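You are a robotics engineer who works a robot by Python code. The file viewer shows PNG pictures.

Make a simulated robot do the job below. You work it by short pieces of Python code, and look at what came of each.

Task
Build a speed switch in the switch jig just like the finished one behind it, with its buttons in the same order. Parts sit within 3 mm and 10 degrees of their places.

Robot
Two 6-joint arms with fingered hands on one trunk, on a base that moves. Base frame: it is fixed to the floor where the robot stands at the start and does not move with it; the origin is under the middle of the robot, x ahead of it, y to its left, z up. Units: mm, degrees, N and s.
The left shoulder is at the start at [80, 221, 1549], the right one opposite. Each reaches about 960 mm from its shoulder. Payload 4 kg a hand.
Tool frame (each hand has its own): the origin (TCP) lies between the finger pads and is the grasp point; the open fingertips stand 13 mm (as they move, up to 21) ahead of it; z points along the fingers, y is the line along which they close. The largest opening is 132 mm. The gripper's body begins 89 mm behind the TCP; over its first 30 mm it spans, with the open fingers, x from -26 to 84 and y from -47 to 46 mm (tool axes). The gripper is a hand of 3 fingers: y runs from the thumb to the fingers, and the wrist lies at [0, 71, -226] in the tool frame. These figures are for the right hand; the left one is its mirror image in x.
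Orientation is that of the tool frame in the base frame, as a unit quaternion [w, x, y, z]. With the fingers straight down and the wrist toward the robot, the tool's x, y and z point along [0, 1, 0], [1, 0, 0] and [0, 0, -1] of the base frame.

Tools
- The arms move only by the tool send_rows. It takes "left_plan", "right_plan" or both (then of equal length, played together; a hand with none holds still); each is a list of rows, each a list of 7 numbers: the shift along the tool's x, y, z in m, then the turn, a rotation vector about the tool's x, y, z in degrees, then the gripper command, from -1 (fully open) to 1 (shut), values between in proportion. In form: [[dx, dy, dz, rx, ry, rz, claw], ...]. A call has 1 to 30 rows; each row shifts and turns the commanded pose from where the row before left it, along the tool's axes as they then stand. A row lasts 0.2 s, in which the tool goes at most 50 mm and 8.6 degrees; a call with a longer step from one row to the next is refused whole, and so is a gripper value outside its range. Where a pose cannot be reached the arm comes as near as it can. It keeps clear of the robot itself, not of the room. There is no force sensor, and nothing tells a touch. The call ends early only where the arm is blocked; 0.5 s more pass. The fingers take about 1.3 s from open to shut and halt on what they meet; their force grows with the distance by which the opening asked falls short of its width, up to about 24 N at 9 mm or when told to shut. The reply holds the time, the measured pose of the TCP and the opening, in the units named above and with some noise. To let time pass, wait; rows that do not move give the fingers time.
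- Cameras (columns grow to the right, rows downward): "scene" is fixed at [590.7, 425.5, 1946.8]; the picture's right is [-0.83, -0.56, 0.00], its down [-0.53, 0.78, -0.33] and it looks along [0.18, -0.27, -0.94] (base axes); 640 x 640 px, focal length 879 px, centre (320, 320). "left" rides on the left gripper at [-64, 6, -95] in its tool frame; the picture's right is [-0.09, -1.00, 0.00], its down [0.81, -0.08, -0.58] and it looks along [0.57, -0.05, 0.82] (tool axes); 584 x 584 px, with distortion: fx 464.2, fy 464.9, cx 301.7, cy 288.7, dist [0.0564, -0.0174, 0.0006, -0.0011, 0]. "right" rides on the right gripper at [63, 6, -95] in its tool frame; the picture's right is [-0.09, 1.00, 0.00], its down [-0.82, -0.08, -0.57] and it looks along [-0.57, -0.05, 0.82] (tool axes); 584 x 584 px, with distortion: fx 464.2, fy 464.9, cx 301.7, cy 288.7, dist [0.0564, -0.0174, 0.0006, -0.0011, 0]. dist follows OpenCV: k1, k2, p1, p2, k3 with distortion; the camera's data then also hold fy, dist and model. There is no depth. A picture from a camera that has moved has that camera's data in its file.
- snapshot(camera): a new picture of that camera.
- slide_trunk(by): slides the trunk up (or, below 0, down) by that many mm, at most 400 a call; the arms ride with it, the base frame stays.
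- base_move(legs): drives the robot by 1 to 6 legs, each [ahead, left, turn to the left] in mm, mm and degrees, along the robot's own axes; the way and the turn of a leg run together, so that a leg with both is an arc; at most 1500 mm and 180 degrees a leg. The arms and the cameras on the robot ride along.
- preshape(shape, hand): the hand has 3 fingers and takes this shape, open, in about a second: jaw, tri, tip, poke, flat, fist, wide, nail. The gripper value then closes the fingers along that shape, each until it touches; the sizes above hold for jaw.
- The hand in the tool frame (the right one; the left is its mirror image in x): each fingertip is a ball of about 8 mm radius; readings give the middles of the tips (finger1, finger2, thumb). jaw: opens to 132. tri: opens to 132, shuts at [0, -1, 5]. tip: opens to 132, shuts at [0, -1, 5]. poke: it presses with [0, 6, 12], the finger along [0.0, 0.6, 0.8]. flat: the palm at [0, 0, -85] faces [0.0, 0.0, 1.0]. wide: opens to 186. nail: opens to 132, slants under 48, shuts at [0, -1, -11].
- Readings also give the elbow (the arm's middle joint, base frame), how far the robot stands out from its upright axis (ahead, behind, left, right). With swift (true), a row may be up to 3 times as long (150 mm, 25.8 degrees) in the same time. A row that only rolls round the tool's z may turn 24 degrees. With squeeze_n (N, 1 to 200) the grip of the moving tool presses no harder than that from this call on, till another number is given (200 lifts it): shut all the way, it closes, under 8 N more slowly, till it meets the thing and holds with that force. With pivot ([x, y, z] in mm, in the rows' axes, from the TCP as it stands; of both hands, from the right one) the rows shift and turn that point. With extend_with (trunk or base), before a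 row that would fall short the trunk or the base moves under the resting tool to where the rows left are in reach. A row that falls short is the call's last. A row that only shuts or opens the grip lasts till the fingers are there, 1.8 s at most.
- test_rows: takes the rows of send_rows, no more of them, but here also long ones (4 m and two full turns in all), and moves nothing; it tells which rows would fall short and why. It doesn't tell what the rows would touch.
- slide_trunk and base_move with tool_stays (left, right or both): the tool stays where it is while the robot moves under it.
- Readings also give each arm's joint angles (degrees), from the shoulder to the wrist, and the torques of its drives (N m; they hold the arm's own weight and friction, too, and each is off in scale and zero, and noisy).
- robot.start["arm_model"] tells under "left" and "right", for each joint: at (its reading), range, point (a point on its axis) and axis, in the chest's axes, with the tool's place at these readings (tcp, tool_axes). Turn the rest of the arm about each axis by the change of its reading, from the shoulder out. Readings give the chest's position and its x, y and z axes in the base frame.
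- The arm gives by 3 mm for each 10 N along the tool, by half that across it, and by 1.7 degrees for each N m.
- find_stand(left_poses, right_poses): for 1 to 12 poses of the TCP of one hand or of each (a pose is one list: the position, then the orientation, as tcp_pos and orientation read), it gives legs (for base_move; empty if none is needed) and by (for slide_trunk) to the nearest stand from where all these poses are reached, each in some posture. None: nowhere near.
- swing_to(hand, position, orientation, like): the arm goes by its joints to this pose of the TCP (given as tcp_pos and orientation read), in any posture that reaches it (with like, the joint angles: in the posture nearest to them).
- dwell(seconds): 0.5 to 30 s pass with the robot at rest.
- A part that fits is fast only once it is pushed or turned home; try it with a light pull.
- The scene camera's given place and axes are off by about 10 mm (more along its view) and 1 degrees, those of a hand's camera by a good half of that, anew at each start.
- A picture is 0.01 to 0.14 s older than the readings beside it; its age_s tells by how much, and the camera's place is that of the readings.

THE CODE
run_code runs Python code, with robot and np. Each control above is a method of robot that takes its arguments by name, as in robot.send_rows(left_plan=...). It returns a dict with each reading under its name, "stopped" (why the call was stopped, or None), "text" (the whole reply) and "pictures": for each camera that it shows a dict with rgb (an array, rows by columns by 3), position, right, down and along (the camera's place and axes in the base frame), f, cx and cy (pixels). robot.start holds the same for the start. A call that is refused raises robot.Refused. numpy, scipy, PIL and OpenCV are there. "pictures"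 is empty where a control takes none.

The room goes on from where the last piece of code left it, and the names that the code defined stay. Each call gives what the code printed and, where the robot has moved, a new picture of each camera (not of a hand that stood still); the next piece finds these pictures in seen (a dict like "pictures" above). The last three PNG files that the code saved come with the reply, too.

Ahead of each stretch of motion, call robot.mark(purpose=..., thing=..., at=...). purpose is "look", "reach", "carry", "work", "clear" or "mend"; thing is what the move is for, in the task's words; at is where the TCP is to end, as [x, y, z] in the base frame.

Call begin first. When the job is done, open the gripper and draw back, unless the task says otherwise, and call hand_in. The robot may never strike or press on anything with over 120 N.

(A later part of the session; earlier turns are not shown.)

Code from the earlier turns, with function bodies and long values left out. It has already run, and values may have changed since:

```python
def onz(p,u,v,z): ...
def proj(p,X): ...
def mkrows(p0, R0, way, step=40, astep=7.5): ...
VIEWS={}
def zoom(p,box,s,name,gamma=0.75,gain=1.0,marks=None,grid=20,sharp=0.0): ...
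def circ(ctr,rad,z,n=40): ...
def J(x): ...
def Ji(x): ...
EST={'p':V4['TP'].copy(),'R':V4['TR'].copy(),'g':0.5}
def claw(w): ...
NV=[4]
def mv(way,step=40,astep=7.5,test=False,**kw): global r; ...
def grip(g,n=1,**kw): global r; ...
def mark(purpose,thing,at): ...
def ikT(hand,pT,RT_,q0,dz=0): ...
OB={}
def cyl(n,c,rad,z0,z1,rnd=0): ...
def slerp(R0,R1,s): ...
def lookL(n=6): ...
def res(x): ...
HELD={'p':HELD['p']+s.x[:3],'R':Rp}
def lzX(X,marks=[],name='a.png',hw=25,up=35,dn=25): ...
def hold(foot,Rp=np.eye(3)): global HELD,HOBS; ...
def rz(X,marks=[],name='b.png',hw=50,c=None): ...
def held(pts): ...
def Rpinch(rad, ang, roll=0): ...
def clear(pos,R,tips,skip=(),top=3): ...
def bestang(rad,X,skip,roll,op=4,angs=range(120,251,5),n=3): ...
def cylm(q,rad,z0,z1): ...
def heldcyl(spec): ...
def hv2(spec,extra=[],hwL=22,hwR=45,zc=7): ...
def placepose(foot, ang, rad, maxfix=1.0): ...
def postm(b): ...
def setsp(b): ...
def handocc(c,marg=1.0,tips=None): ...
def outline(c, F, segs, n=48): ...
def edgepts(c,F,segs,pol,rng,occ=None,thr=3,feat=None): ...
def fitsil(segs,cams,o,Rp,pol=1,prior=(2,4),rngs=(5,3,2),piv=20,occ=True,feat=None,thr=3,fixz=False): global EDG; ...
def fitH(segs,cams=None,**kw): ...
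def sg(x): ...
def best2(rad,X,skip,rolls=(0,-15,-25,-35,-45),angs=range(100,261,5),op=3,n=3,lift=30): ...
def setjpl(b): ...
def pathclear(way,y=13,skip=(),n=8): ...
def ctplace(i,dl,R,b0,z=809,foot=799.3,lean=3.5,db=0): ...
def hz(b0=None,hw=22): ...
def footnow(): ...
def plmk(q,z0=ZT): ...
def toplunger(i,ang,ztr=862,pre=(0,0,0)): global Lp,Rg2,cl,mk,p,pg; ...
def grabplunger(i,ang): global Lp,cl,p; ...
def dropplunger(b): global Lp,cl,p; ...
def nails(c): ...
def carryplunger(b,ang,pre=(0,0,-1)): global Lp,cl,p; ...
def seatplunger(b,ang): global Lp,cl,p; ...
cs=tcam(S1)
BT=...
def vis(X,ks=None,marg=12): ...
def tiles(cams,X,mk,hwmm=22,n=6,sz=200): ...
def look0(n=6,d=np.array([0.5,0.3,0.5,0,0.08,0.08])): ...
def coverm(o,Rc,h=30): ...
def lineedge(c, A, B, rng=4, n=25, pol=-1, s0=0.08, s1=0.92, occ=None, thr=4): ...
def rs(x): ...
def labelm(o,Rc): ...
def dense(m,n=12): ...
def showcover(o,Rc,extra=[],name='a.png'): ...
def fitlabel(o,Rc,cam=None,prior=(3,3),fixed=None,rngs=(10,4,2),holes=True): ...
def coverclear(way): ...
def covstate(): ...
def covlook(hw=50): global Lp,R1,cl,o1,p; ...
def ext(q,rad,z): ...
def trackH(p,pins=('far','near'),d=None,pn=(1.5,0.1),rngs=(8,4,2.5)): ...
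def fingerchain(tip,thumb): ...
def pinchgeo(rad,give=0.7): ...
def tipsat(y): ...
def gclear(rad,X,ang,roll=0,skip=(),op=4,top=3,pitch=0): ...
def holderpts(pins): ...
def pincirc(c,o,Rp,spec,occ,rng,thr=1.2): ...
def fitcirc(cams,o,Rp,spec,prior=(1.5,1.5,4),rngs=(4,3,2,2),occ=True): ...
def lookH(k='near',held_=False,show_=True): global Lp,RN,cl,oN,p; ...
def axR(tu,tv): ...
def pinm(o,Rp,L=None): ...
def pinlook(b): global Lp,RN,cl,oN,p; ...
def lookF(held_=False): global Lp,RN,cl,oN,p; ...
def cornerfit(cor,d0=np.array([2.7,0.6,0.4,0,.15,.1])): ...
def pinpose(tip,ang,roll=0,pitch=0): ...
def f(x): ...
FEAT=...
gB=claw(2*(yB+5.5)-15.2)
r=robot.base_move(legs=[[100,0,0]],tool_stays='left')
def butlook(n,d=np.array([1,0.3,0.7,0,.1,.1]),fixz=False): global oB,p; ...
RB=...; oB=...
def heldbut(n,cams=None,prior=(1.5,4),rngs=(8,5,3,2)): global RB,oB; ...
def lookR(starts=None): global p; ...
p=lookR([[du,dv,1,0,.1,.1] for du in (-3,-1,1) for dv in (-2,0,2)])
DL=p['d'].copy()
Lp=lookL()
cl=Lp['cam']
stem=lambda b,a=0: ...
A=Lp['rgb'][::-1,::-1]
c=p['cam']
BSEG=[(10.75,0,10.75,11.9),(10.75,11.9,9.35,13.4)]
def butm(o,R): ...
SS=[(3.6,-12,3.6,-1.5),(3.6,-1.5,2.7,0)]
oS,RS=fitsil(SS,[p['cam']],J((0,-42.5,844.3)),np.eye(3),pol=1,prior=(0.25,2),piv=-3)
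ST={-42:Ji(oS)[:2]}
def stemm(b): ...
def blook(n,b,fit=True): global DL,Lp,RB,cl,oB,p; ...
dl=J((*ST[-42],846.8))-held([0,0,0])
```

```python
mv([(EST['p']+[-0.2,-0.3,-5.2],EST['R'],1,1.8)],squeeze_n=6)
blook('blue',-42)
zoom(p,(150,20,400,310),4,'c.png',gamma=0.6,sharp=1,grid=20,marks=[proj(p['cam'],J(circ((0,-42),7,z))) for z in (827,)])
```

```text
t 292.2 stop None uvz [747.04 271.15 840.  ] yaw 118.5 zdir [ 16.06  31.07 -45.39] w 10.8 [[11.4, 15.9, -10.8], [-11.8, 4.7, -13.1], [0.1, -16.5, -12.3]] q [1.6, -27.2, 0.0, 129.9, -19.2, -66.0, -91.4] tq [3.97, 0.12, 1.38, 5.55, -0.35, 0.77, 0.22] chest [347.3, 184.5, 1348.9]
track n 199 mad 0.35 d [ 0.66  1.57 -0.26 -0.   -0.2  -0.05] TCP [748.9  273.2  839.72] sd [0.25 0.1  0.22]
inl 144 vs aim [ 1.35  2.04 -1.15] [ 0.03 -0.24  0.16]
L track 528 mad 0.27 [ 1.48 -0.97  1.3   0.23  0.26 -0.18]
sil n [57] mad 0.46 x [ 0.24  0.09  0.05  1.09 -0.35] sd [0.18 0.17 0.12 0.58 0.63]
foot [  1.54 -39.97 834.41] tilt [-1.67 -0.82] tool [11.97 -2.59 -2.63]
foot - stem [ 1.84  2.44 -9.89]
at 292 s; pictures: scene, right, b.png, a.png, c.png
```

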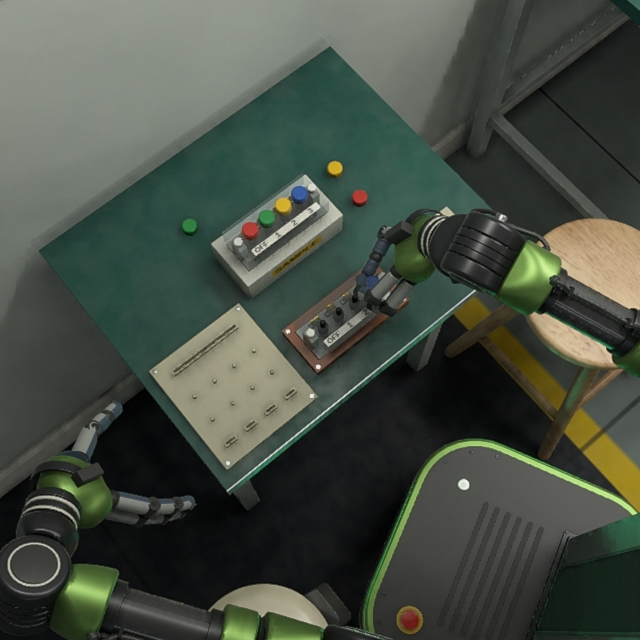

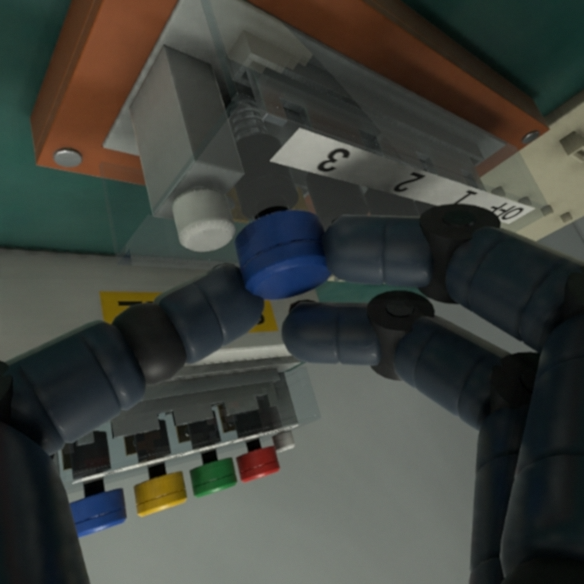

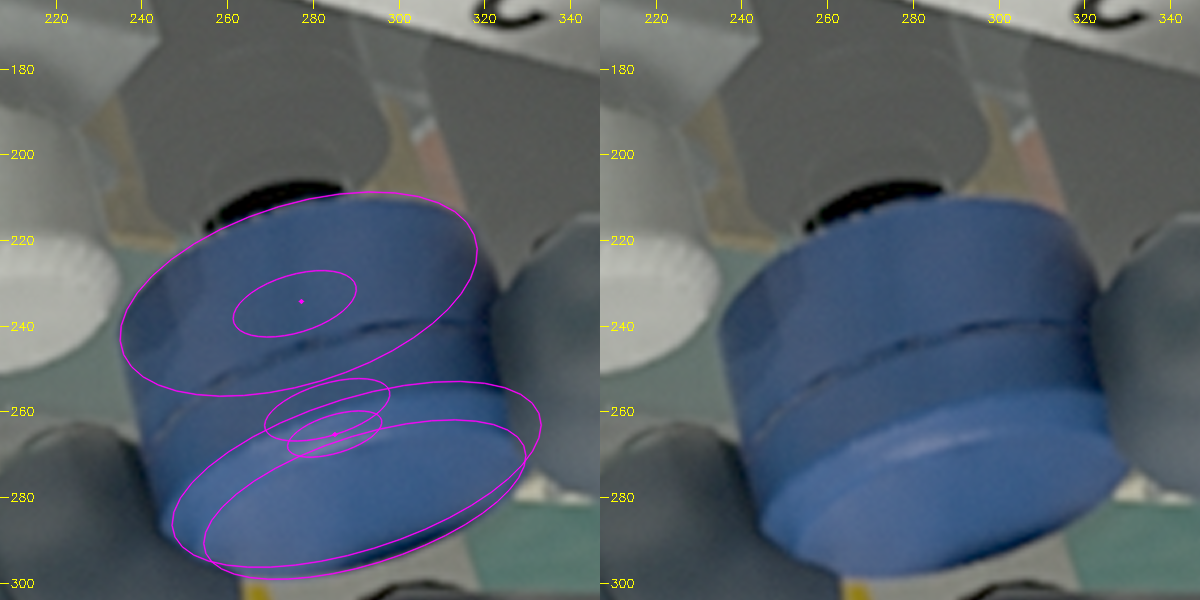

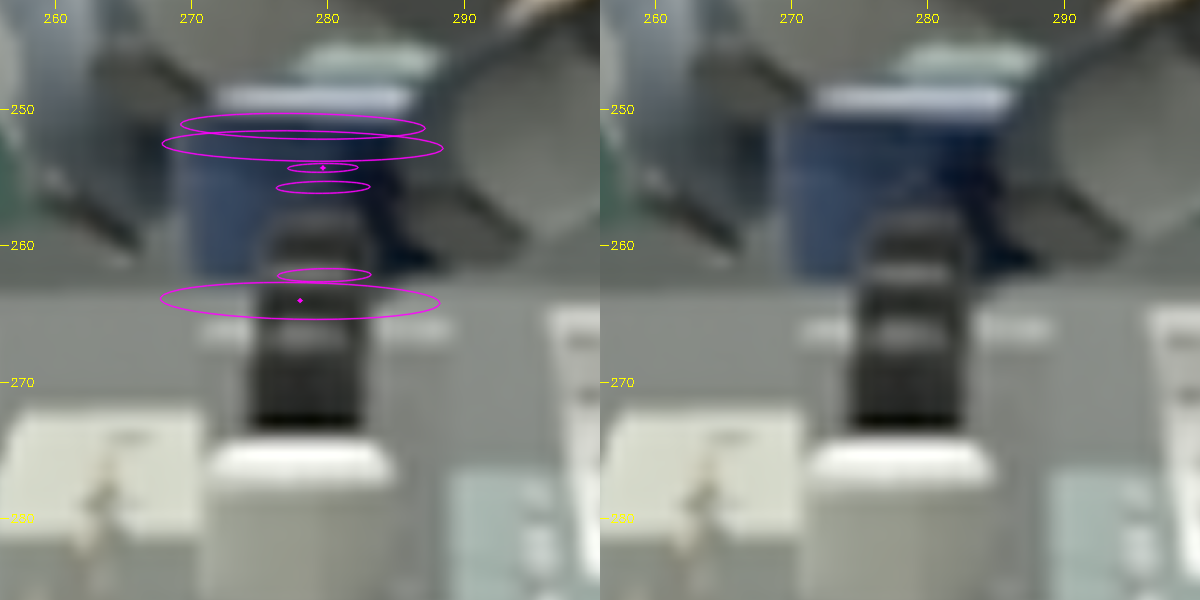

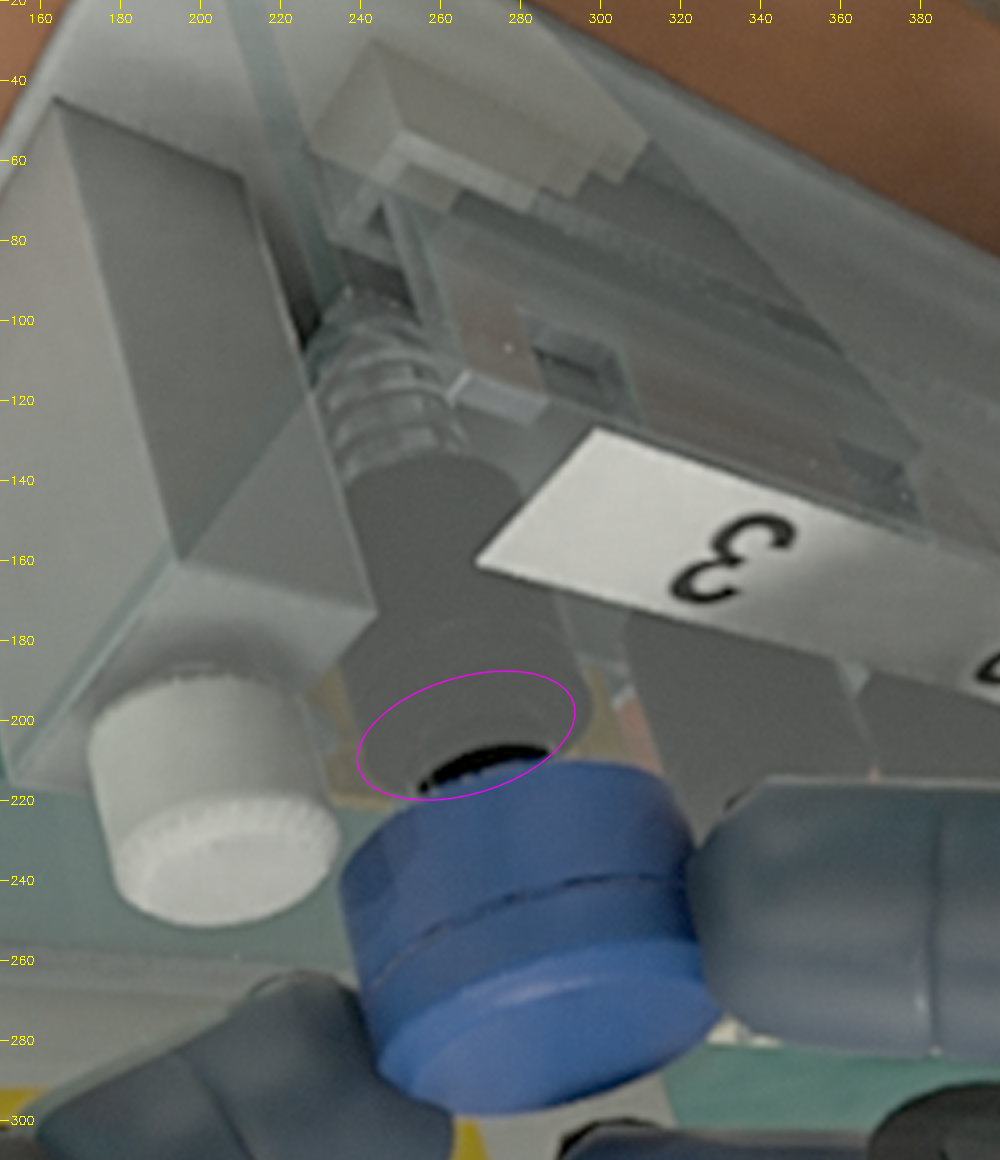

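```python
mark('clear','blue button',EST['p']+[0,0,25])
grip(claw(27),squeeze_n=6)
p=lookR([DL,DL+[1,0,0,0,0,0],DL-[1,0,0,0,0,0],DL+[0,1,0,0,0,0],DL-[0,1,0,0,0,0]]); Lp=lookL(); cl=Lp['cam']
oB,RB=fitsil(BSEG,[p['cam'],cl],J((0,-42.2,836)),np.eye(3),pol=-1,prior=(1,3),rngs=(6,4,2),feat=FEAT['blue'],thr=2,piv=10); print(Ji(oB),np.degrees(RB[:2,2]))
mk=butm(J((0,-42.2,836)),np.eye(3)); rz(oB,mk,hw=70); lzX(oB,mk,name='a.png',hw=22,up=22,dn=22)
```

```text
t 293.4 stop None uvz [747.03 270.84 839.5 ] yaw 118.5 zdir [ 16.06  31.07 -45.39] w 27.8 [[12.6, 22.1, -11.0], [-12.2, 21.3, -10.8], [-0.9, -23.1, -11.6]] q [1.7, -27.2, 0.0, 129.8, -19.1, -65.9, -91.5] tq [3.44, 0.62, 1.66, 5.91, -0.44, 0.91, 0.39] chest [347.3, 184.5, 1348.9]
track n 252 mad 0.60 d [ 0.79 -0.1   1.02 -0.1   0.21 -0.1 ] TCP [748.72 271.15 839.77] sd [0.17 0.12 0.18]
inl 161 vs aim [-0.18 -2.04  0.06] [-0.09  0.42 -0.06]
L track 528 mad 0.27 [ 1.5  -0.91  1.31  0.23  0.27 -0.18]
sil n [81, 23] mad 0.44 x [ 0.62 -0.05 -0.4   1.37 -0.48] sd [0.16 0.16 0.11 0.53 0.48]
[  0.71 -42.01 835.6 ] [-0.48 -1.37]
at 293 s; pictures: scene, right, b.png, a.png
```

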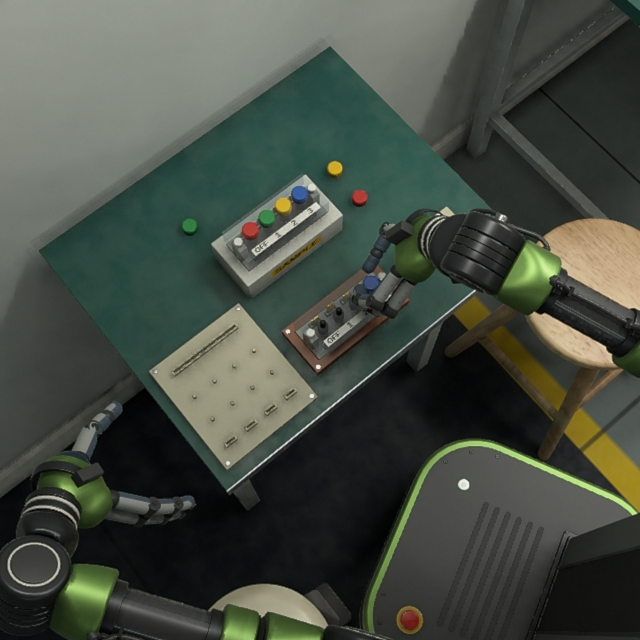

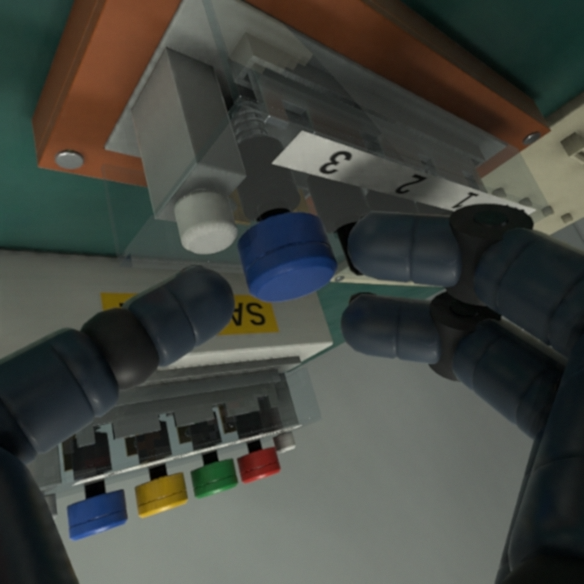

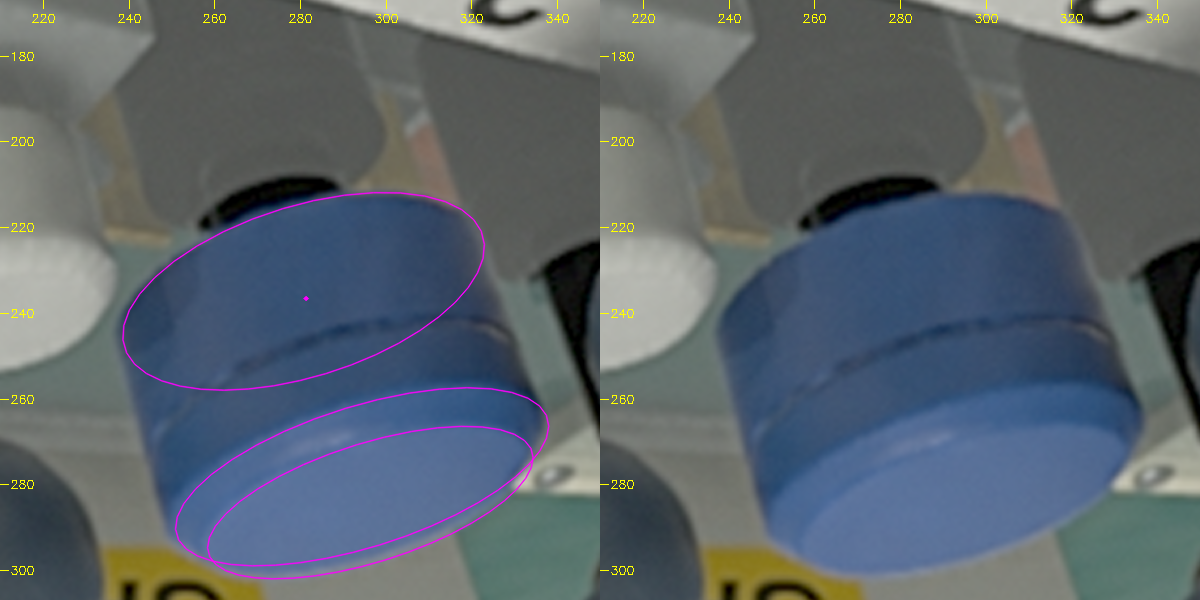

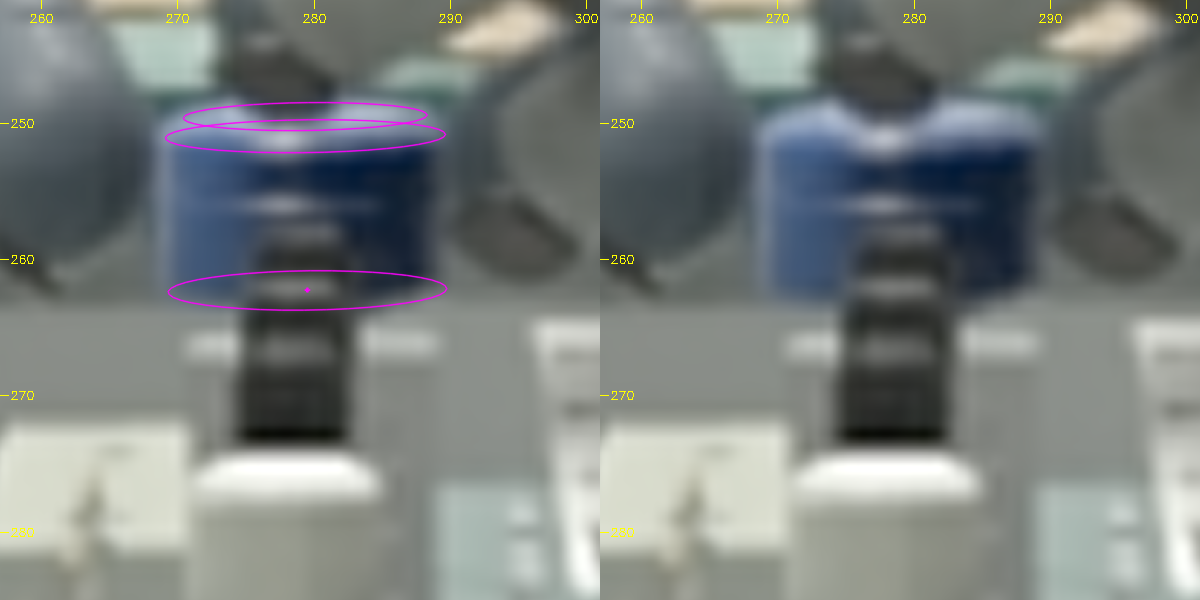

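```python
cams=[VIEWS['V%d'%k]['cam'] for k in range(NV[0]-4,NV[0]+1)]
SB={}
for n,b in (('red',42),('green',14),('yellow',-14),('blue',-42)):
    X0=onz(cs,*{'red':(249.8,229.3),'green':(266.3,216.8),'yellow':(282.8,204.8),'blue':(299,192.8)}[n],887)
    o,_=fitsil(BSEG,cams+([cl] if n=='red' else [])+[VIEWS['V1']['cam'],VIEWS['V2']['cam']],X0-[0,0,13.4],np.eye(3),pol=-1,prior=(3,0.01),rngs=(7,4,2),occ=False,feat=FEAT[n],thr=3); SB[n]=o; print(n,o)
pv=SB['red']+(SB['red']-SB['blue'])*0.25
for z in (876,877,878,879): print(z,583-proj(cl,np.r_[pv[:2],z]))
print('pillar front',[(z,583-proj(cl,np.r_[pv[0],pv[1]+6,z])) for z in (865,866)])
lzX(SB['red']+[0,0,3],butm(SB['red'],np.eye(3)),name='a.png',hw=25,up=22,dn=22)
```

```text
sil n [61, 62, 63, 59, 56, 44, 24, 26] mad 0.64 x [ 0.44  0.12  0.6  -0.    0.  ] sd [0.13 0.11 0.04 0.01 0.01]
red [889.91 347.85 874.2 ]
sil n [64, 64, 65, 61, 61, 20, 22] mad 0.65 x [ 0.9   0.83  0.53 -0.    0.  ] sd [0.16 0.11 0.03 0.01 0.01]
green [890.94 320.32 874.13]
sil n [64, 65, 67, 60, 61, 23, 29] mad 0.44 x [-0.02  0.08  0.77 -0.    0.  ] sd [0.14 0.07 0.03 0.01 0.01]
yellow [890.02 291.52 874.37]
sil n [67, 69, 66, 47, 70, 23, 29] mad 0.58 x [ 0.82  0.28  0.66 -0.    0.  ] sd [0.14 0.06 0.03 0.01 0.01]
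blue [891.11 263.71 874.26]
876 [ 91.6  233.17]
877 [ 91.47 231.92]
878 [ 91.34 230.68]
879 [ 91.22 229.43]
pillar front [(865, array([ 89.86, 247.6 ])), (866, array([ 89.73, 246.35]))]
at 293 s; pictures: a.png
```

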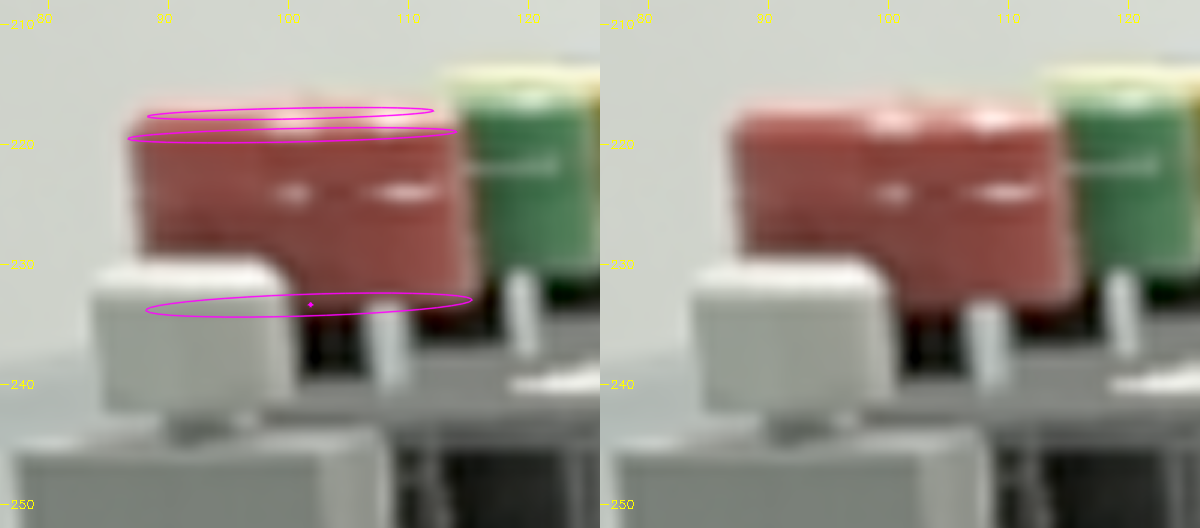

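```python
cyl('jb-42',J((0.2,-42.2,0))[:2],11,836,849.5)
q0=r['right_joint angles']
for n,b in (('yellow',-14),('green',14),('red',42)):
    print(n)
    for roll in (-25,-32,-38):
        row=[]
        for ang in (135,150,165,180,195):
            c_,pos,R=gclear(11,BT[n]-[0,0,2.7],ang,roll,('b'+n,'table')+(('byellow',) if n=='red' else ()),op=5.5); q,e=ikT('right',pos,R,q0)
            row.append((ang,c_[0],round(e),int(q[6])))
        print('  pick',roll,row)
    cyl('tmp',J((0,b-28,0))[:2],11,836,849.5)
    for roll in (-25,-38):
        row=[]
        for ang in (150,165,180,195):
            c_,pos,R=gclear(11,J((0,b,846.8)),ang,roll,('jpls%d'%b,'cover'),op=4.5); q,e=ikT('right',pos+[0,0,15],R,q0)
            row.append((ang,c_[0],round(e),int(q[6])))
        print('  place',roll,row)
    del OB['tmp']
```

```text
yellow
  pick -25 [(135, (-7.7, 'plinth'), 0, -97), (150, (-0.1, 'plinth'), 0, -115), (165, (5.7, 'bred'), 0, -135), (180, (1.3, 'bred'), 0, -154), (195, (2.9, 'bred'), 3, -171)]
  pick -32 [(135, (-3.2, 'plinth'), 0, -95), (150, (5.1, 'plinth'), 0, -116), (165, (5.1, 'bred'), 0, -137), (180, (1.7, 'bred'), 0, -157), (195, (3.9, 'bred'), 10, -171)]
  pick -38 [(135, (0.6, 'plinth'), 0, -94), (150, (9.5, 'plinth'), 0, -118), (165, (4.6, 'bred'), 0, -140), (180, (1.9, 'bred'), 0, -160), (195, (4.8, 'bred'), 15, -171)]
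  place -25 [(150, (2.5, 'jpls14'), 0, -90), (165, (3.9, 'jpls14'), 0, -107), (180, (5.0, 'jpls14'), 0, -126), (195, (4.2, 'jpls14'), 0, -144)]
  place -38 [(150, (2.7, 'jb-42'), 0, -84), (165, (8.5, 'jpls14'), 0, -107), (180, (9.1, 'jpls14'), 0, -131), (195, (8.8, 'jpls14'), 0, -150)]
green
  pick -25 [(135, (-17.5, 'sample'), 0, -72), (150, (-17.5, 'sample'), 0, -87), (165, (-6.5, 'plinth'), 0, -105), (180, (-6.3, 'plinth'), 0, -125), (195, (-4.3, 'plinth'), 0, -146)]
  pick -32 [(135, (-24.5, 'plinth'), 0, -68), (150, (-19.1, 'plinth'), 0, -86), (165, (-14.6, 'plinth'), 0, -106), (180, (-6.7, 'plinth'), 0, -127), (195, (-3.2, 'plinth'), 0, -150)]
  pick -38 [(135, (-32.1, 'plinth'), 0, -65), (150, (-27.9, 'plinth'), 0, -84), (165, (-15.4, 'plinth'), 0, -106), (180, (-6.7, 'plinth'), 0, -130), (195, (-2.2, 'plinth'), 0, -153)]
  place -25 [(150, (2.5, 'jpls42'), 0, -86), (165, (3.9, 'jpls42'), 0, -103), (180, (5.0, 'jpls42'), 0, -121), (195, (4.2, 'jpls42'), 0, -139)]
  place -38 [(150, (2.8, 'tmp'), 0, -79), (165, (8.5, 'jpls42'), 0, -101), (180, (9.1, 'jpls42'), 0, -124), (195, (8.8, 'jpls42'), 0, -144)]
red
  pick -25 [(135, (-9.9, 'plinth'), 0, -95), (150, (0.8, 'plinth'), 0, -114), (165, (9.9, 'plinth'), 0, -134), (180, (19.3, 'plinth'), 0, -154), (195, (25.7, 'plinth'), 1, -171)]
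  pick -32 [(135, (-4.7, 'plinth'), 0, -94), (150, (4.9, 'plinth'), 0, -115), (165, (12.6, 'plinth'), 0, -137), (180, (21.5, 'plinth'), 0, -157), (195, (26.6, 'plinth'), 8, -171)]
  pick -38 [(135, (-0.8, 'plinth'), 0, -93), (150, (8.0, 'plinth'), 0, -117), (165, (15.2, 'plinth'), 0, -140), (180, (23.0, 'plinth'), 0, -160), (195, (27.5, 'plinth'), 13, -171)]
  place -25 [(150, (3.5, 'tmp'), 0, -84), (165, (5.6, 'jpin63'), 0, -99), (180, (4.9, 'jpin63'), 0, -116), (195, (4.8, 'jpin63'), 0, -135)]
  place -38 [(150, (2.8, 'tmp'), 0, -75), (165, (7.9, 'jpin63'), 0, -96), (180, (8.5, 'jpin63'), 0, -118), (195, (7.9, 'jpin63'), 0, -139)]
at 293 s; pictures: none, as the robot has not moved
```

```python
EST['p']=EST['p']+[-0.5,0,0.3]
c_,posG,RG=gclear(11,BT['yellow']-[0,0,2.7],155,-38,('byellow','table'),op=5.5); print(c_,posG)
P0,R0=EST['p'].copy(),EST['R'].copy()
way=[(P0+[0,0,20],R0,claw(27),12),(P0+[25,-45,36],slerp(R0,RG,.3),gB,40),(np.array([850,172,856.]),RG,gB,45),(posG+[-12,-4,42],RG,gB,45),(posG+[0,0,17],RG,gB,14)]
print(pathclear(way,y=22.5)); mv(way,test=True)
```

```text
[(9.3, 'bred'), (12.5, 'plinth'), (22.7, 'sample')] [934.23 178.44 786.76]
[(3.1, 'cover'), (10.1, 'jb-42'), (31.5, 'jb-42'), (24.9, 'plinth'), (9.2, 'byellow')]
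12 right hand would fall short: row 5, 6, 7 (row 5: the arm would meet the robot's body; short by 31.0 mm and 1.0 degrees; another posture of the arm reaches the last pose; with extend_with the robot looks for a place from which the rows are in reach)
right fingertips at the last pose, as now bent (base frame): [[921.0, -84.0, 811.0], [939.0, -77.0, 825.0], [954.0, -117.0, 810.0]]
at 293 s; pictures: scene
```

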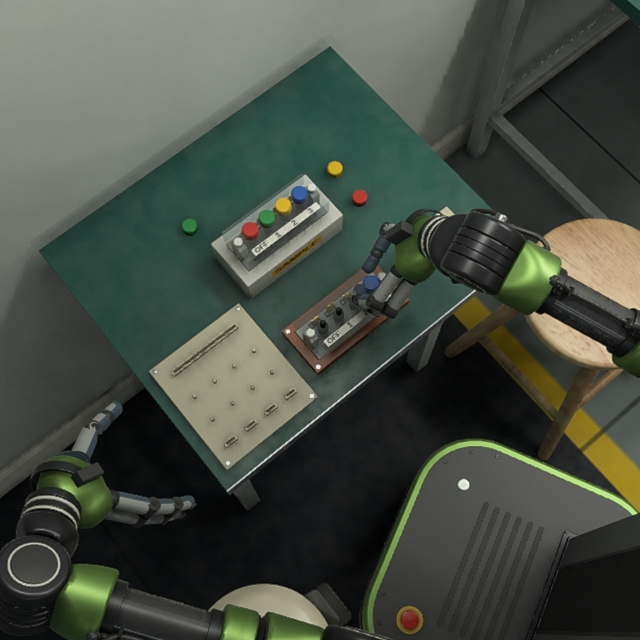

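```python
def tst(way):
    rows=mkrows(EST['p'],EST['R'],way); t=robot.test_rows(right_plan=rows)['text'].split('\n')[0]; return len(rows),t[:110]
def qpath(way):
    q=r['right_joint angles']; out=[]
    for w in way: q,e=ikT('right',w[0],w[1],q); out.append(tuple(int(x) for x in (q[0],q[1],q[3])))
    return out
print(qpath(way))
for roll,ang in ((-38,155),(-30,160),(-25,162)):
    c_,posG,RG=gclear(11,BT['yellow']-[0,0,2.7],ang,roll,('byellow','table'),op=5.5); print(roll,ang,c_[:2])
    for mid,Rm in ((np.array([790,235,880.]),slerp(R0,Rpinch(11,160,-20),1)),(np.array([790,235,880.]),RG),(np.array([810,250,915.]),RG)):
        way=[(P0+[0,0,20],R0,claw(27),12),(mid,Rm,gB,40),(np.array([865,180,mid[2]-5]),slerp(Rm,RG,.5),gB,45),(posG+[-8,-2,45],RG,gB,45),(posG+[0,0,17],RG,gB,14)]
        print('   ',tst(way),qpath(way),[x[0] for x in pathclear(way,y=22.5)])
```

```text
[(1, -25, 132), (15, -23, 133), (29, -12, 120), (28, -2, 106), (28, 0, 100)]
-38 155 [(9.3, 'bred'), (12.5, 'plinth')]
    (13, 'every row is in reach') [(1, -25, 132), (6, -11, 129), (23, -6, 121), (28, -1, 106), (28, 0, 100)] [3.1, 10.1, 21.4, 19.7, 9.2]
    (12, 'every row is in reach') [(1, -25, 132), (15, -20, 131), (28, -9, 121), (28, -1, 106), (28, 0, 100)] [3.1, 10.1, 23.1, 22.0, 9.2]
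    (13, 'every row is in reach') [(1, -25, 132), (13, -14, 133), (28, -7, 125), (28, -1, 106), (28, 0, 100)] [3.1, 10.1, 27.1, 23.1, 9.2]
-30 160 [(7.8, 'bred'), (10.6, 'plinth')]
    (13, 'every row is in reach') [(1, -25, 132), (6, -11, 129), (22, -4, 120), (25, 1, 105), (25, 1, 100)] [3.1, 10.1, 21.4, 19.0, 9.1]
    (12, 'every row is in reach') [(1, -25, 132), (12, -16, 131), (25, -5, 120), (25, 1, 105), (25, 1, 100)] [3.1, 10.1, 22.6, 20.8, 9.1]
    (13, 'every row is in reach') [(1, -25, 132), (10, -10, 132), (25, -3, 125), (25, 1, 105), (25, 1, 100)] [3.1, 10.1, 26.3, 21.8, 9.1]
-25 162 [(7.2, 'bred'), (8.1, 'plinth')]
    (13, 'every row is in reach') [(1, -25, 132), (6, -11, 129), (20, -3, 120), (23, 2, 104), (23, 3, 99)] [3.1, 10.1, 21.0, 17.9, 9.1]
    (13, 'every row is in reach') [(1, -25, 132), (9, -14, 130), (22, -4, 120), (23, 2, 104), (23, 3, 99)] [3.1, 10.1, 22.3, 19.1, 9.1]
    (13, 'every row is in reach') [(1, -25, 132), (8, -7, 131), (22, -1, 124), (23, 2, 104), (23, 3, 99)] [3.1, 10.1, 26.0, 19.6, 9.1]
at 293 s; pictures: scene
```

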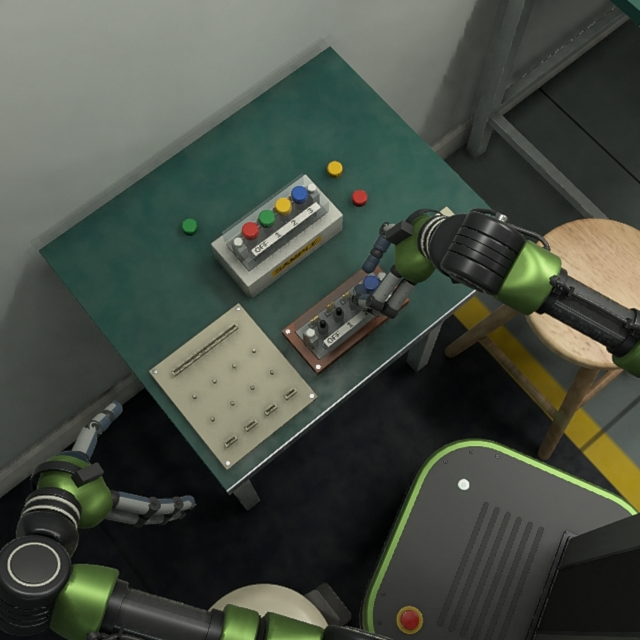

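```python
c_,posG,RG=gclear(11,BT['yellow']-[0,0,2.7],157,-35,('byellow','table'),op=5.5)
way=[(P0+[0,0,20],R0,claw(27),12),(np.array([795,240,888.]),slerp(R0,RG,.7),gB,40),(np.array([870,183,875.]),RG,gB,45),(posG+[-8,-2,45],RG,gB,45),(posG+[0,0,17],RG,gB,14)]
print(tst(way),pathclear(way,y=22.5))
mv(way[:1],squeeze_n=6)
mark('reach','yellow button',posG)
mv(way[1:])
butlook('yellow')
Lp=lookL(); cl=Lp['cam']; lzX(J((0,-42,840)),butm(J((0,-42.2,836)),np.eye(3)),name='a.png',hw=22,up=22,dn=22)
```

```text
(12, 'every row is in reach') [(3.1, 'cover'), (10.1, 'jb-42'), (16.8, 'sample'), (19.3, 'sample'), (9.1, 'byellow')]
t 294.3 stop None uvz [746.32 271.46 860.1 ] yaw 118.5 zdir [ 16.06  31.07 -45.39] w 27.9 [[12.6, 22.1, -11.0], [-12.2, 21.3, -10.8], [-0.9, -23.1, -11.6]] q [1.3, -27.0, 0.0, 133.0, -18.9, -69.2, -92.3] tq [2.7, 0.97, 1.93, 6.56, -0.34, 0.73, 0.16] chest [347.3, 184.5, 1348.9]
t 296.7 stop None uvz [932.73 180.7  802.9 ] yaw 125.0 zdir [ 12.63  30.56 -46.8 ] w 29.6 [[12.6, 22.1, -11.0], [-11.7, 21.7, -11.1], [0.1, -23.4, -11.8]] q [27.7, -0.5, 0.0, 101.7, 2.2, -59.7, -127.9] tq [3.92, 9.25, 1.25, 5.59, -0.36, 0.8, 0.3] chest [349.0, 184.3, 1349.8]
V158 (readings) vs aim [ 0.55  1.72 -0.31] [ 0.19 -0.07  0.01]
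sil n [71] mad 0.02 x [ 0.69 -2.13 -1.01 -0.   -0.  ] sd [0.13 0.15 0.15 0.01 0.01]
button foot [928.62 166.35 780.69] pinch centre - foot [-0.14  3.83 28.27]
L track 533 mad 0.22 [ 1.31 -0.94  1.32  0.23  0.25 -0.19]
at 297 s; pictures: scene, right, b.png, a.png
```

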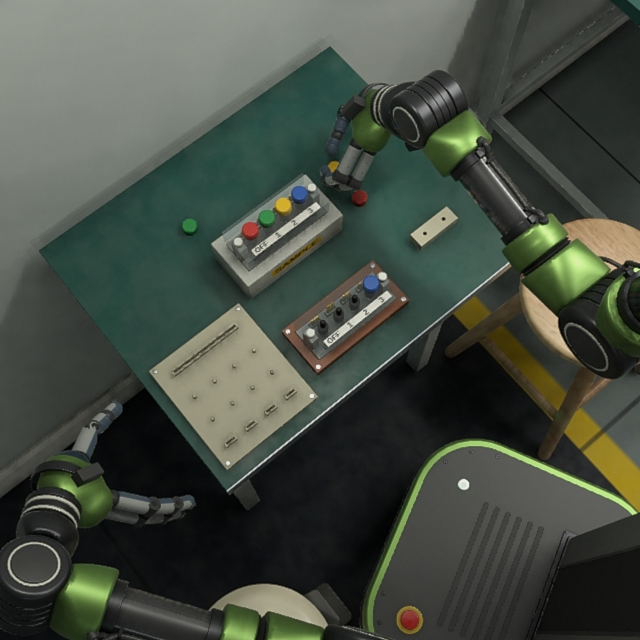

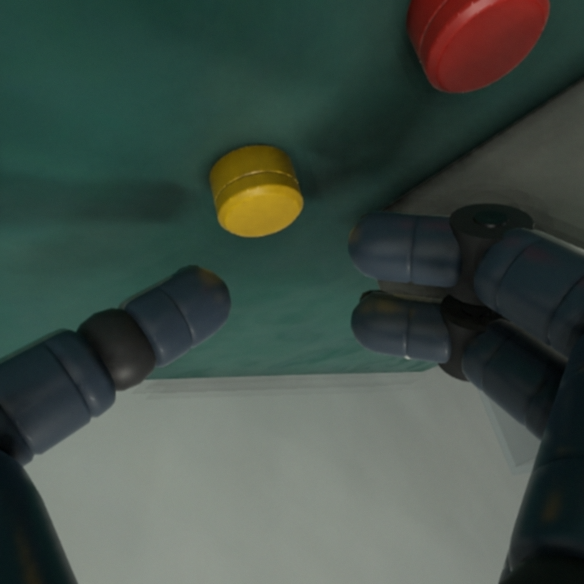

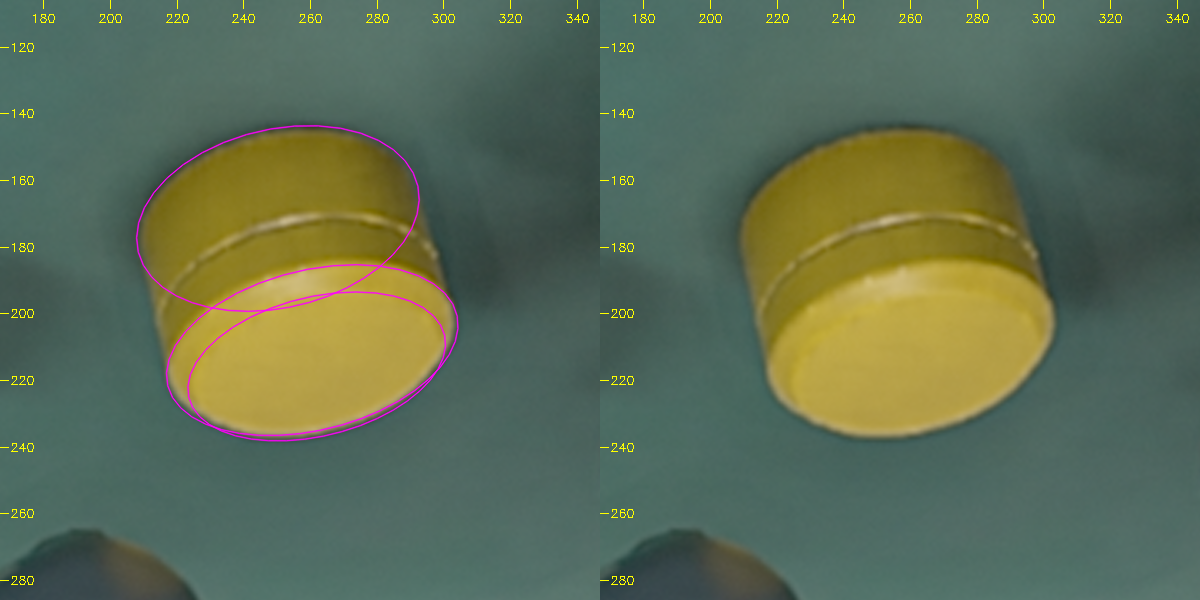

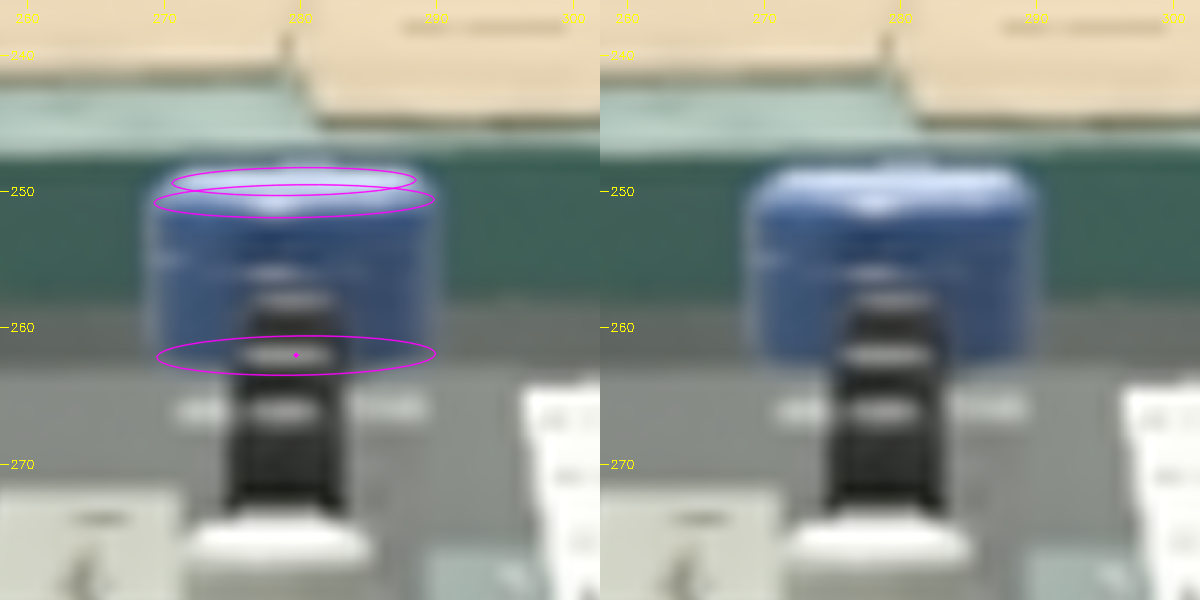

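```python
BSEG=[(10.8,0,10.8,11.9),(10.8,11.9,9.4,13.4)]
def butrel(n,fixz=False):
    global oB
    y,m,n_=pinchgeo(11)
    oB,_=fitsil(BSEG,[p['cam']],np.r_[BT[n][:2],781.0],np.eye(3),pol=-1,prior=(4,0.01),rngs=(12,7,3,2),feat=FEAT[n],thr=2)
    BT[n][:2]=oB[:2]; d=oB-(EST['p']+EST['R']@m); print('foot - pinch',d); return d
d=butrel('yellow')+[0,0,10.7]; P0=EST['p'].copy()
mv([(P0+d*[1,1,0.45],EST['R'],gB,10),(P0+d+[0,0,2.5],EST['R'],gB,4)])
p=look0(d=np.array([0.7,0.3,1.2,0,.1,0])); d=butrel('yellow'); rz(oB+[0,0,7],butm(oB,np.eye(3)),hw=90)
```

```text
sil n [71] mad 0.02 x [ 0.88 -1.89 -0.52 -0.   -0.  ] sd [0.13 0.15 0.15 0.01 0.01]
foot - pinch [  0.34  -3.59 -28.47]
t 297.8 stop None uvz [934.44 174.53 788.7 ] yaw 125.0 zdir [ 12.69  30.47 -46.84] w 29.6 [[12.6, 22.1, -11.0], [-11.7, 21.7, -11.1], [0.1, -23.4, -11.8]] q [28.4, -0.4, 0.0, 99.0, 2.8, -57.1, -128.8] tq [3.27, 8.81, 1.78, 5.78, -0.11, 0.88, 0.08] chest [348.7, 184.4, 1349.8]
V159 (readings) vs aim [ 0.6  -1.2   0.76] [-0.09 -0.19 -0.09]
sil n [80] mad 0.04 x [-0.51  0.24 -0.47  0.   -0.  ] sd [0.12 0.15 0.11 0.01 0.01]
foot - pinch [ -1.08   1.43 -13.91]
at 298 s; pictures: scene, right, b.png
```

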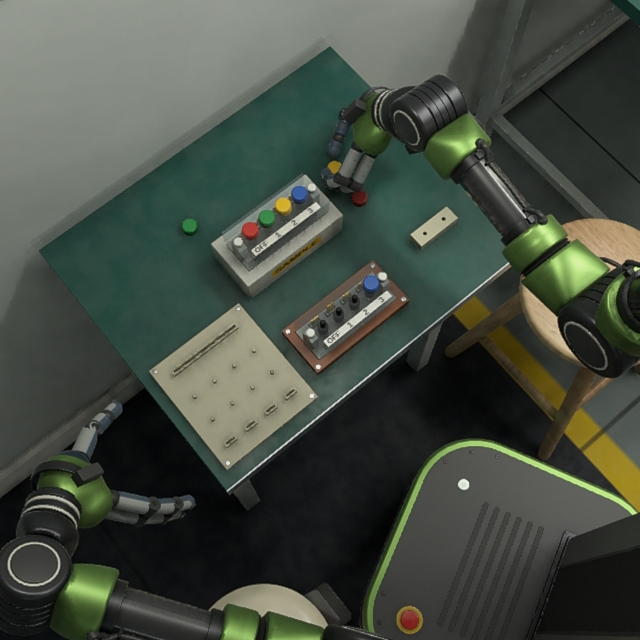

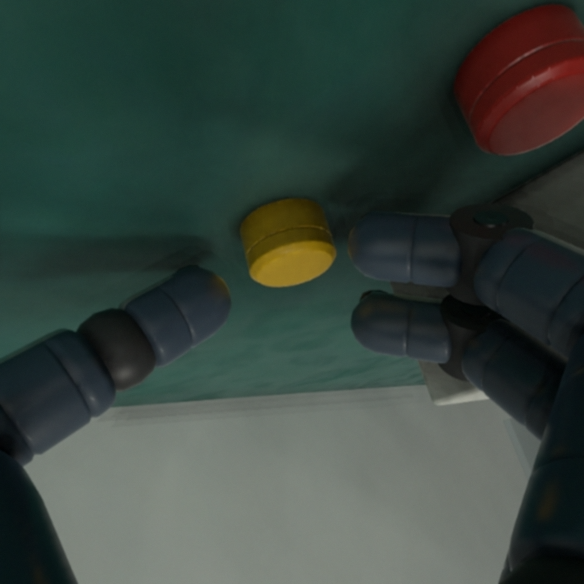

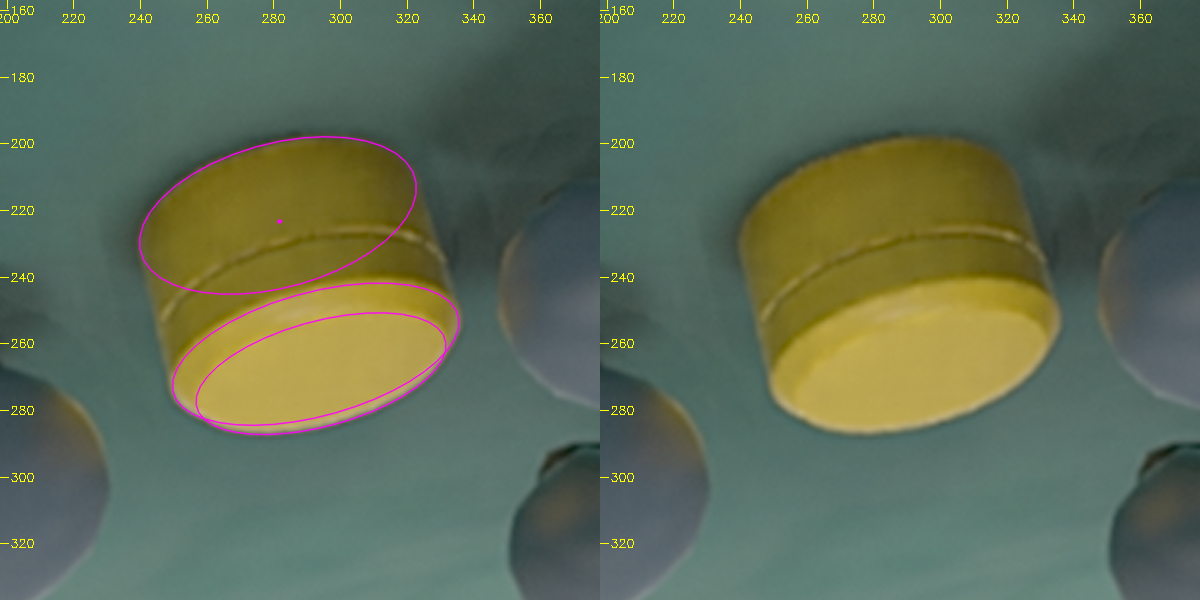

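```python
P0=EST['p'].copy()
mv([(P0+[d[0],d[1],-1.2],EST['R'],gB,3),(P0+[d[0],d[1],d[2]+10.3],EST['R'],gB,3)])
p=look0(d=np.array([0.7,0.3,1.2,0,.1,0])); d=butrel('yellow')
if abs(d[0])<1.6 and abs(d[1])<1.6 and d[2]>-12.7:
    grip(1,squeeze_n=6)
    p=look0(d=np.array([0.7,0.3,1.2,0,.1,0])); y,m,n_=pinchgeo(11)
    oB,RB=fitsil(BSEG,[p['cam']],EST['p']+EST['R']@m-[0,0,11.3],np.eye(3),pol=-1,prior=(3,3),rngs=(10,6,3,2),feat=FEAT['yellow'],thr=2,piv=10)
    print(oB,np.degrees(RB[:2,2]),'pinch centre - foot',EST['p']+EST['R']@m-oB); rz(oB+[0,0,7],butm(oB,RB),hw=90)
```

```text
t 298.4 stop None uvz [932.92 175.44 786.3 ] yaw 125.0 zdir [ 12.69  30.47 -46.84] w 29.6 [[12.6, 22.1, -11.0], [-11.7, 21.7, -11.1], [0.1, -23.4, -11.8]] q [28.3, -0.6, 0.0, 98.9, 2.7, -56.6, -128.7] tq [2.43, 8.03, 1.55, 5.92, -0.23, 0.67, 0.24] chest [348.6, 184.4, 1349.8]
V160 (readings) vs aim [-1.65  0.36  1.72] [-0.    0.07  0.05]
sil n [80] mad 0.24 x [-0.7   1.57 -0.29  0.   -0.  ] sd [0.12 0.15 0.11 0.01 0.01]
foot - pinch [  0.93   1.21 -11.85]
t 299.6 stop None uvz [933.66 176.49 785.4 ] yaw 125.0 zdir [ 12.69  30.47 -46.84] w 13.2 [[11.5, 16.6, -10.4], [-11.8, 8.3, -10.9], [-0.1, -18.1, -12.6]] q [28.3, -0.7, 0.0, 98.8, 2.7, -56.6, -128.7] tq [2.35, 8.83, 2.09, 6.3, -0.23, 0.94, 0.37] chest [348.7, 184.4, 1349.8]
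V161 (readings) vs aim [-0.07  0.11 -0.54] [0.01 0.05 0.  ]
sil n [58] mad 0.09 x [ 0.87  2.44  0.37 -0.25 -0.28] sd [0.23 0.27 0.19 0.57 0.55]
[927.52 169.69 781.09] [-0.28  0.25] pinch centre - foot [-0.92 -2.4  10.93]
at 300 s; pictures: scene, right, b.png
```

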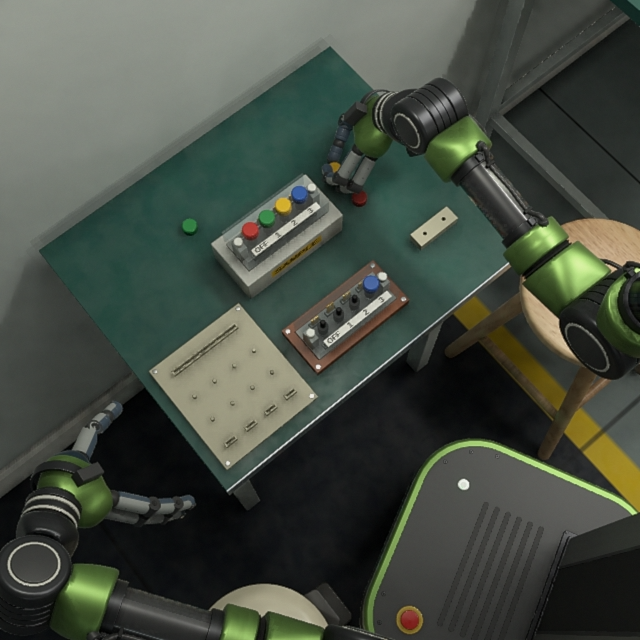

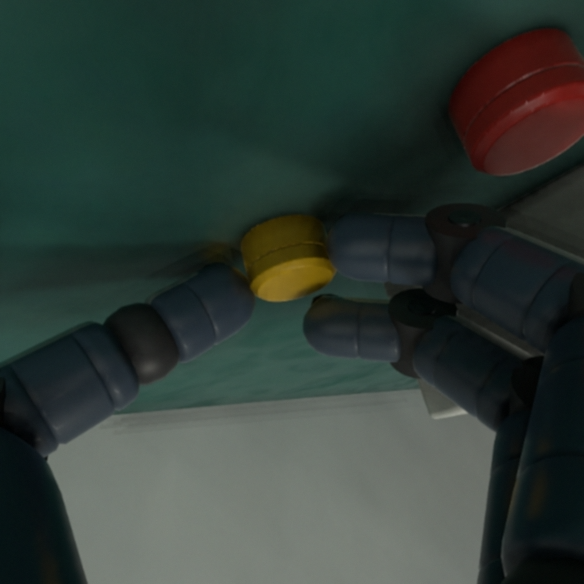

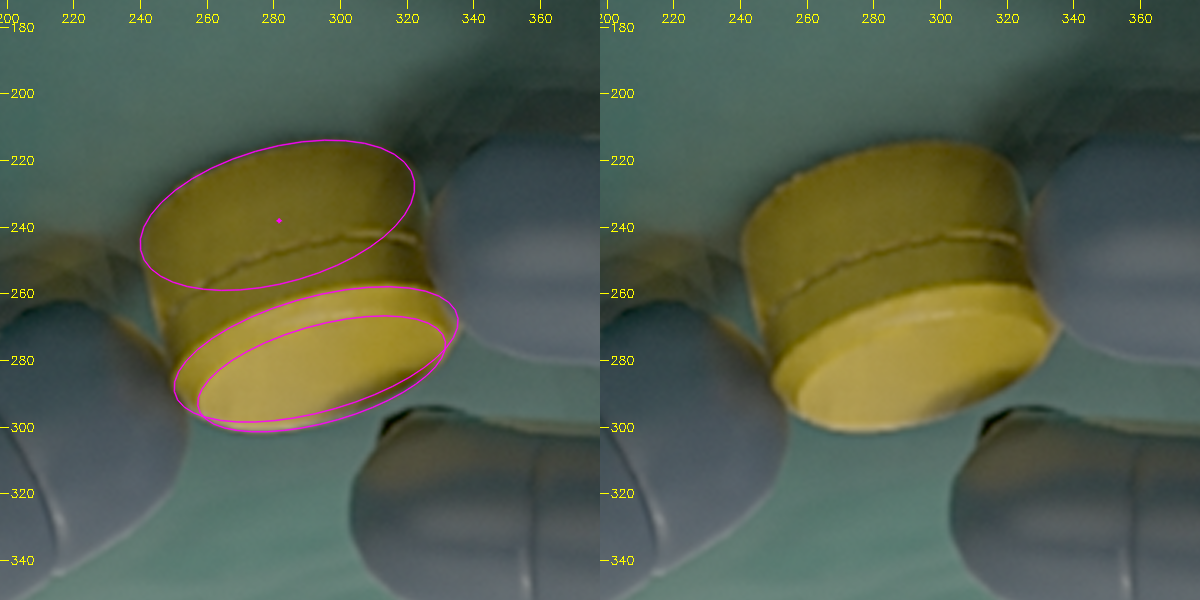

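```python
hold(oB,RB); del OB['byellow']; print(HELD['p'])
mark('carry','yellow button',J((0,-14,845)))
mv([(EST['p']+[0,0,8],EST['R'],1,4),(EST['p']+[-4,-2,36],EST['R'],1,14)],squeeze_n=6)
p=look0(d=np.array([0.7,0.3,1.2,0,.1,0])); heldbut('yellow'); rz(oB+[0,0,7],butm(oB,RB),hw=90)
```

```text
[ 9.97 -1.76 -1.13]
t 301.1 stop None uvz [929.38 174.71 820.9 ] yaw 125.0 zdir [ 12.69  30.47 -46.84] w 12.3 [[12.2, 17.5, -11.0], [-11.7, 6.1, -12.0], [0.4, -14.9, -13.2]] q [28.5, -0.8, 0.0, 105.0, 2.6, -62.6, -128.6] tq [3.48, 9.82, 2.03, 7.34, -0.04, 0.8, 0.27] chest [348.5, 184.4, 1349.8]
V162 (readings) vs aim [ 0.24 -0.25  0.07] [ 0.    0.03 -0.07]
sil n [46] mad 0.04 x [-0.08  1.23  0.59 -2.88 -3.36] sd [0.24 0.3  0.2  0.61 0.58]
foot [ 183.16 -137.38  817.78] tilt [-3.61  3.13] tool [ 8.9  -1.58 -1.14]
at 301 s; pictures: scene, right, b.png
```

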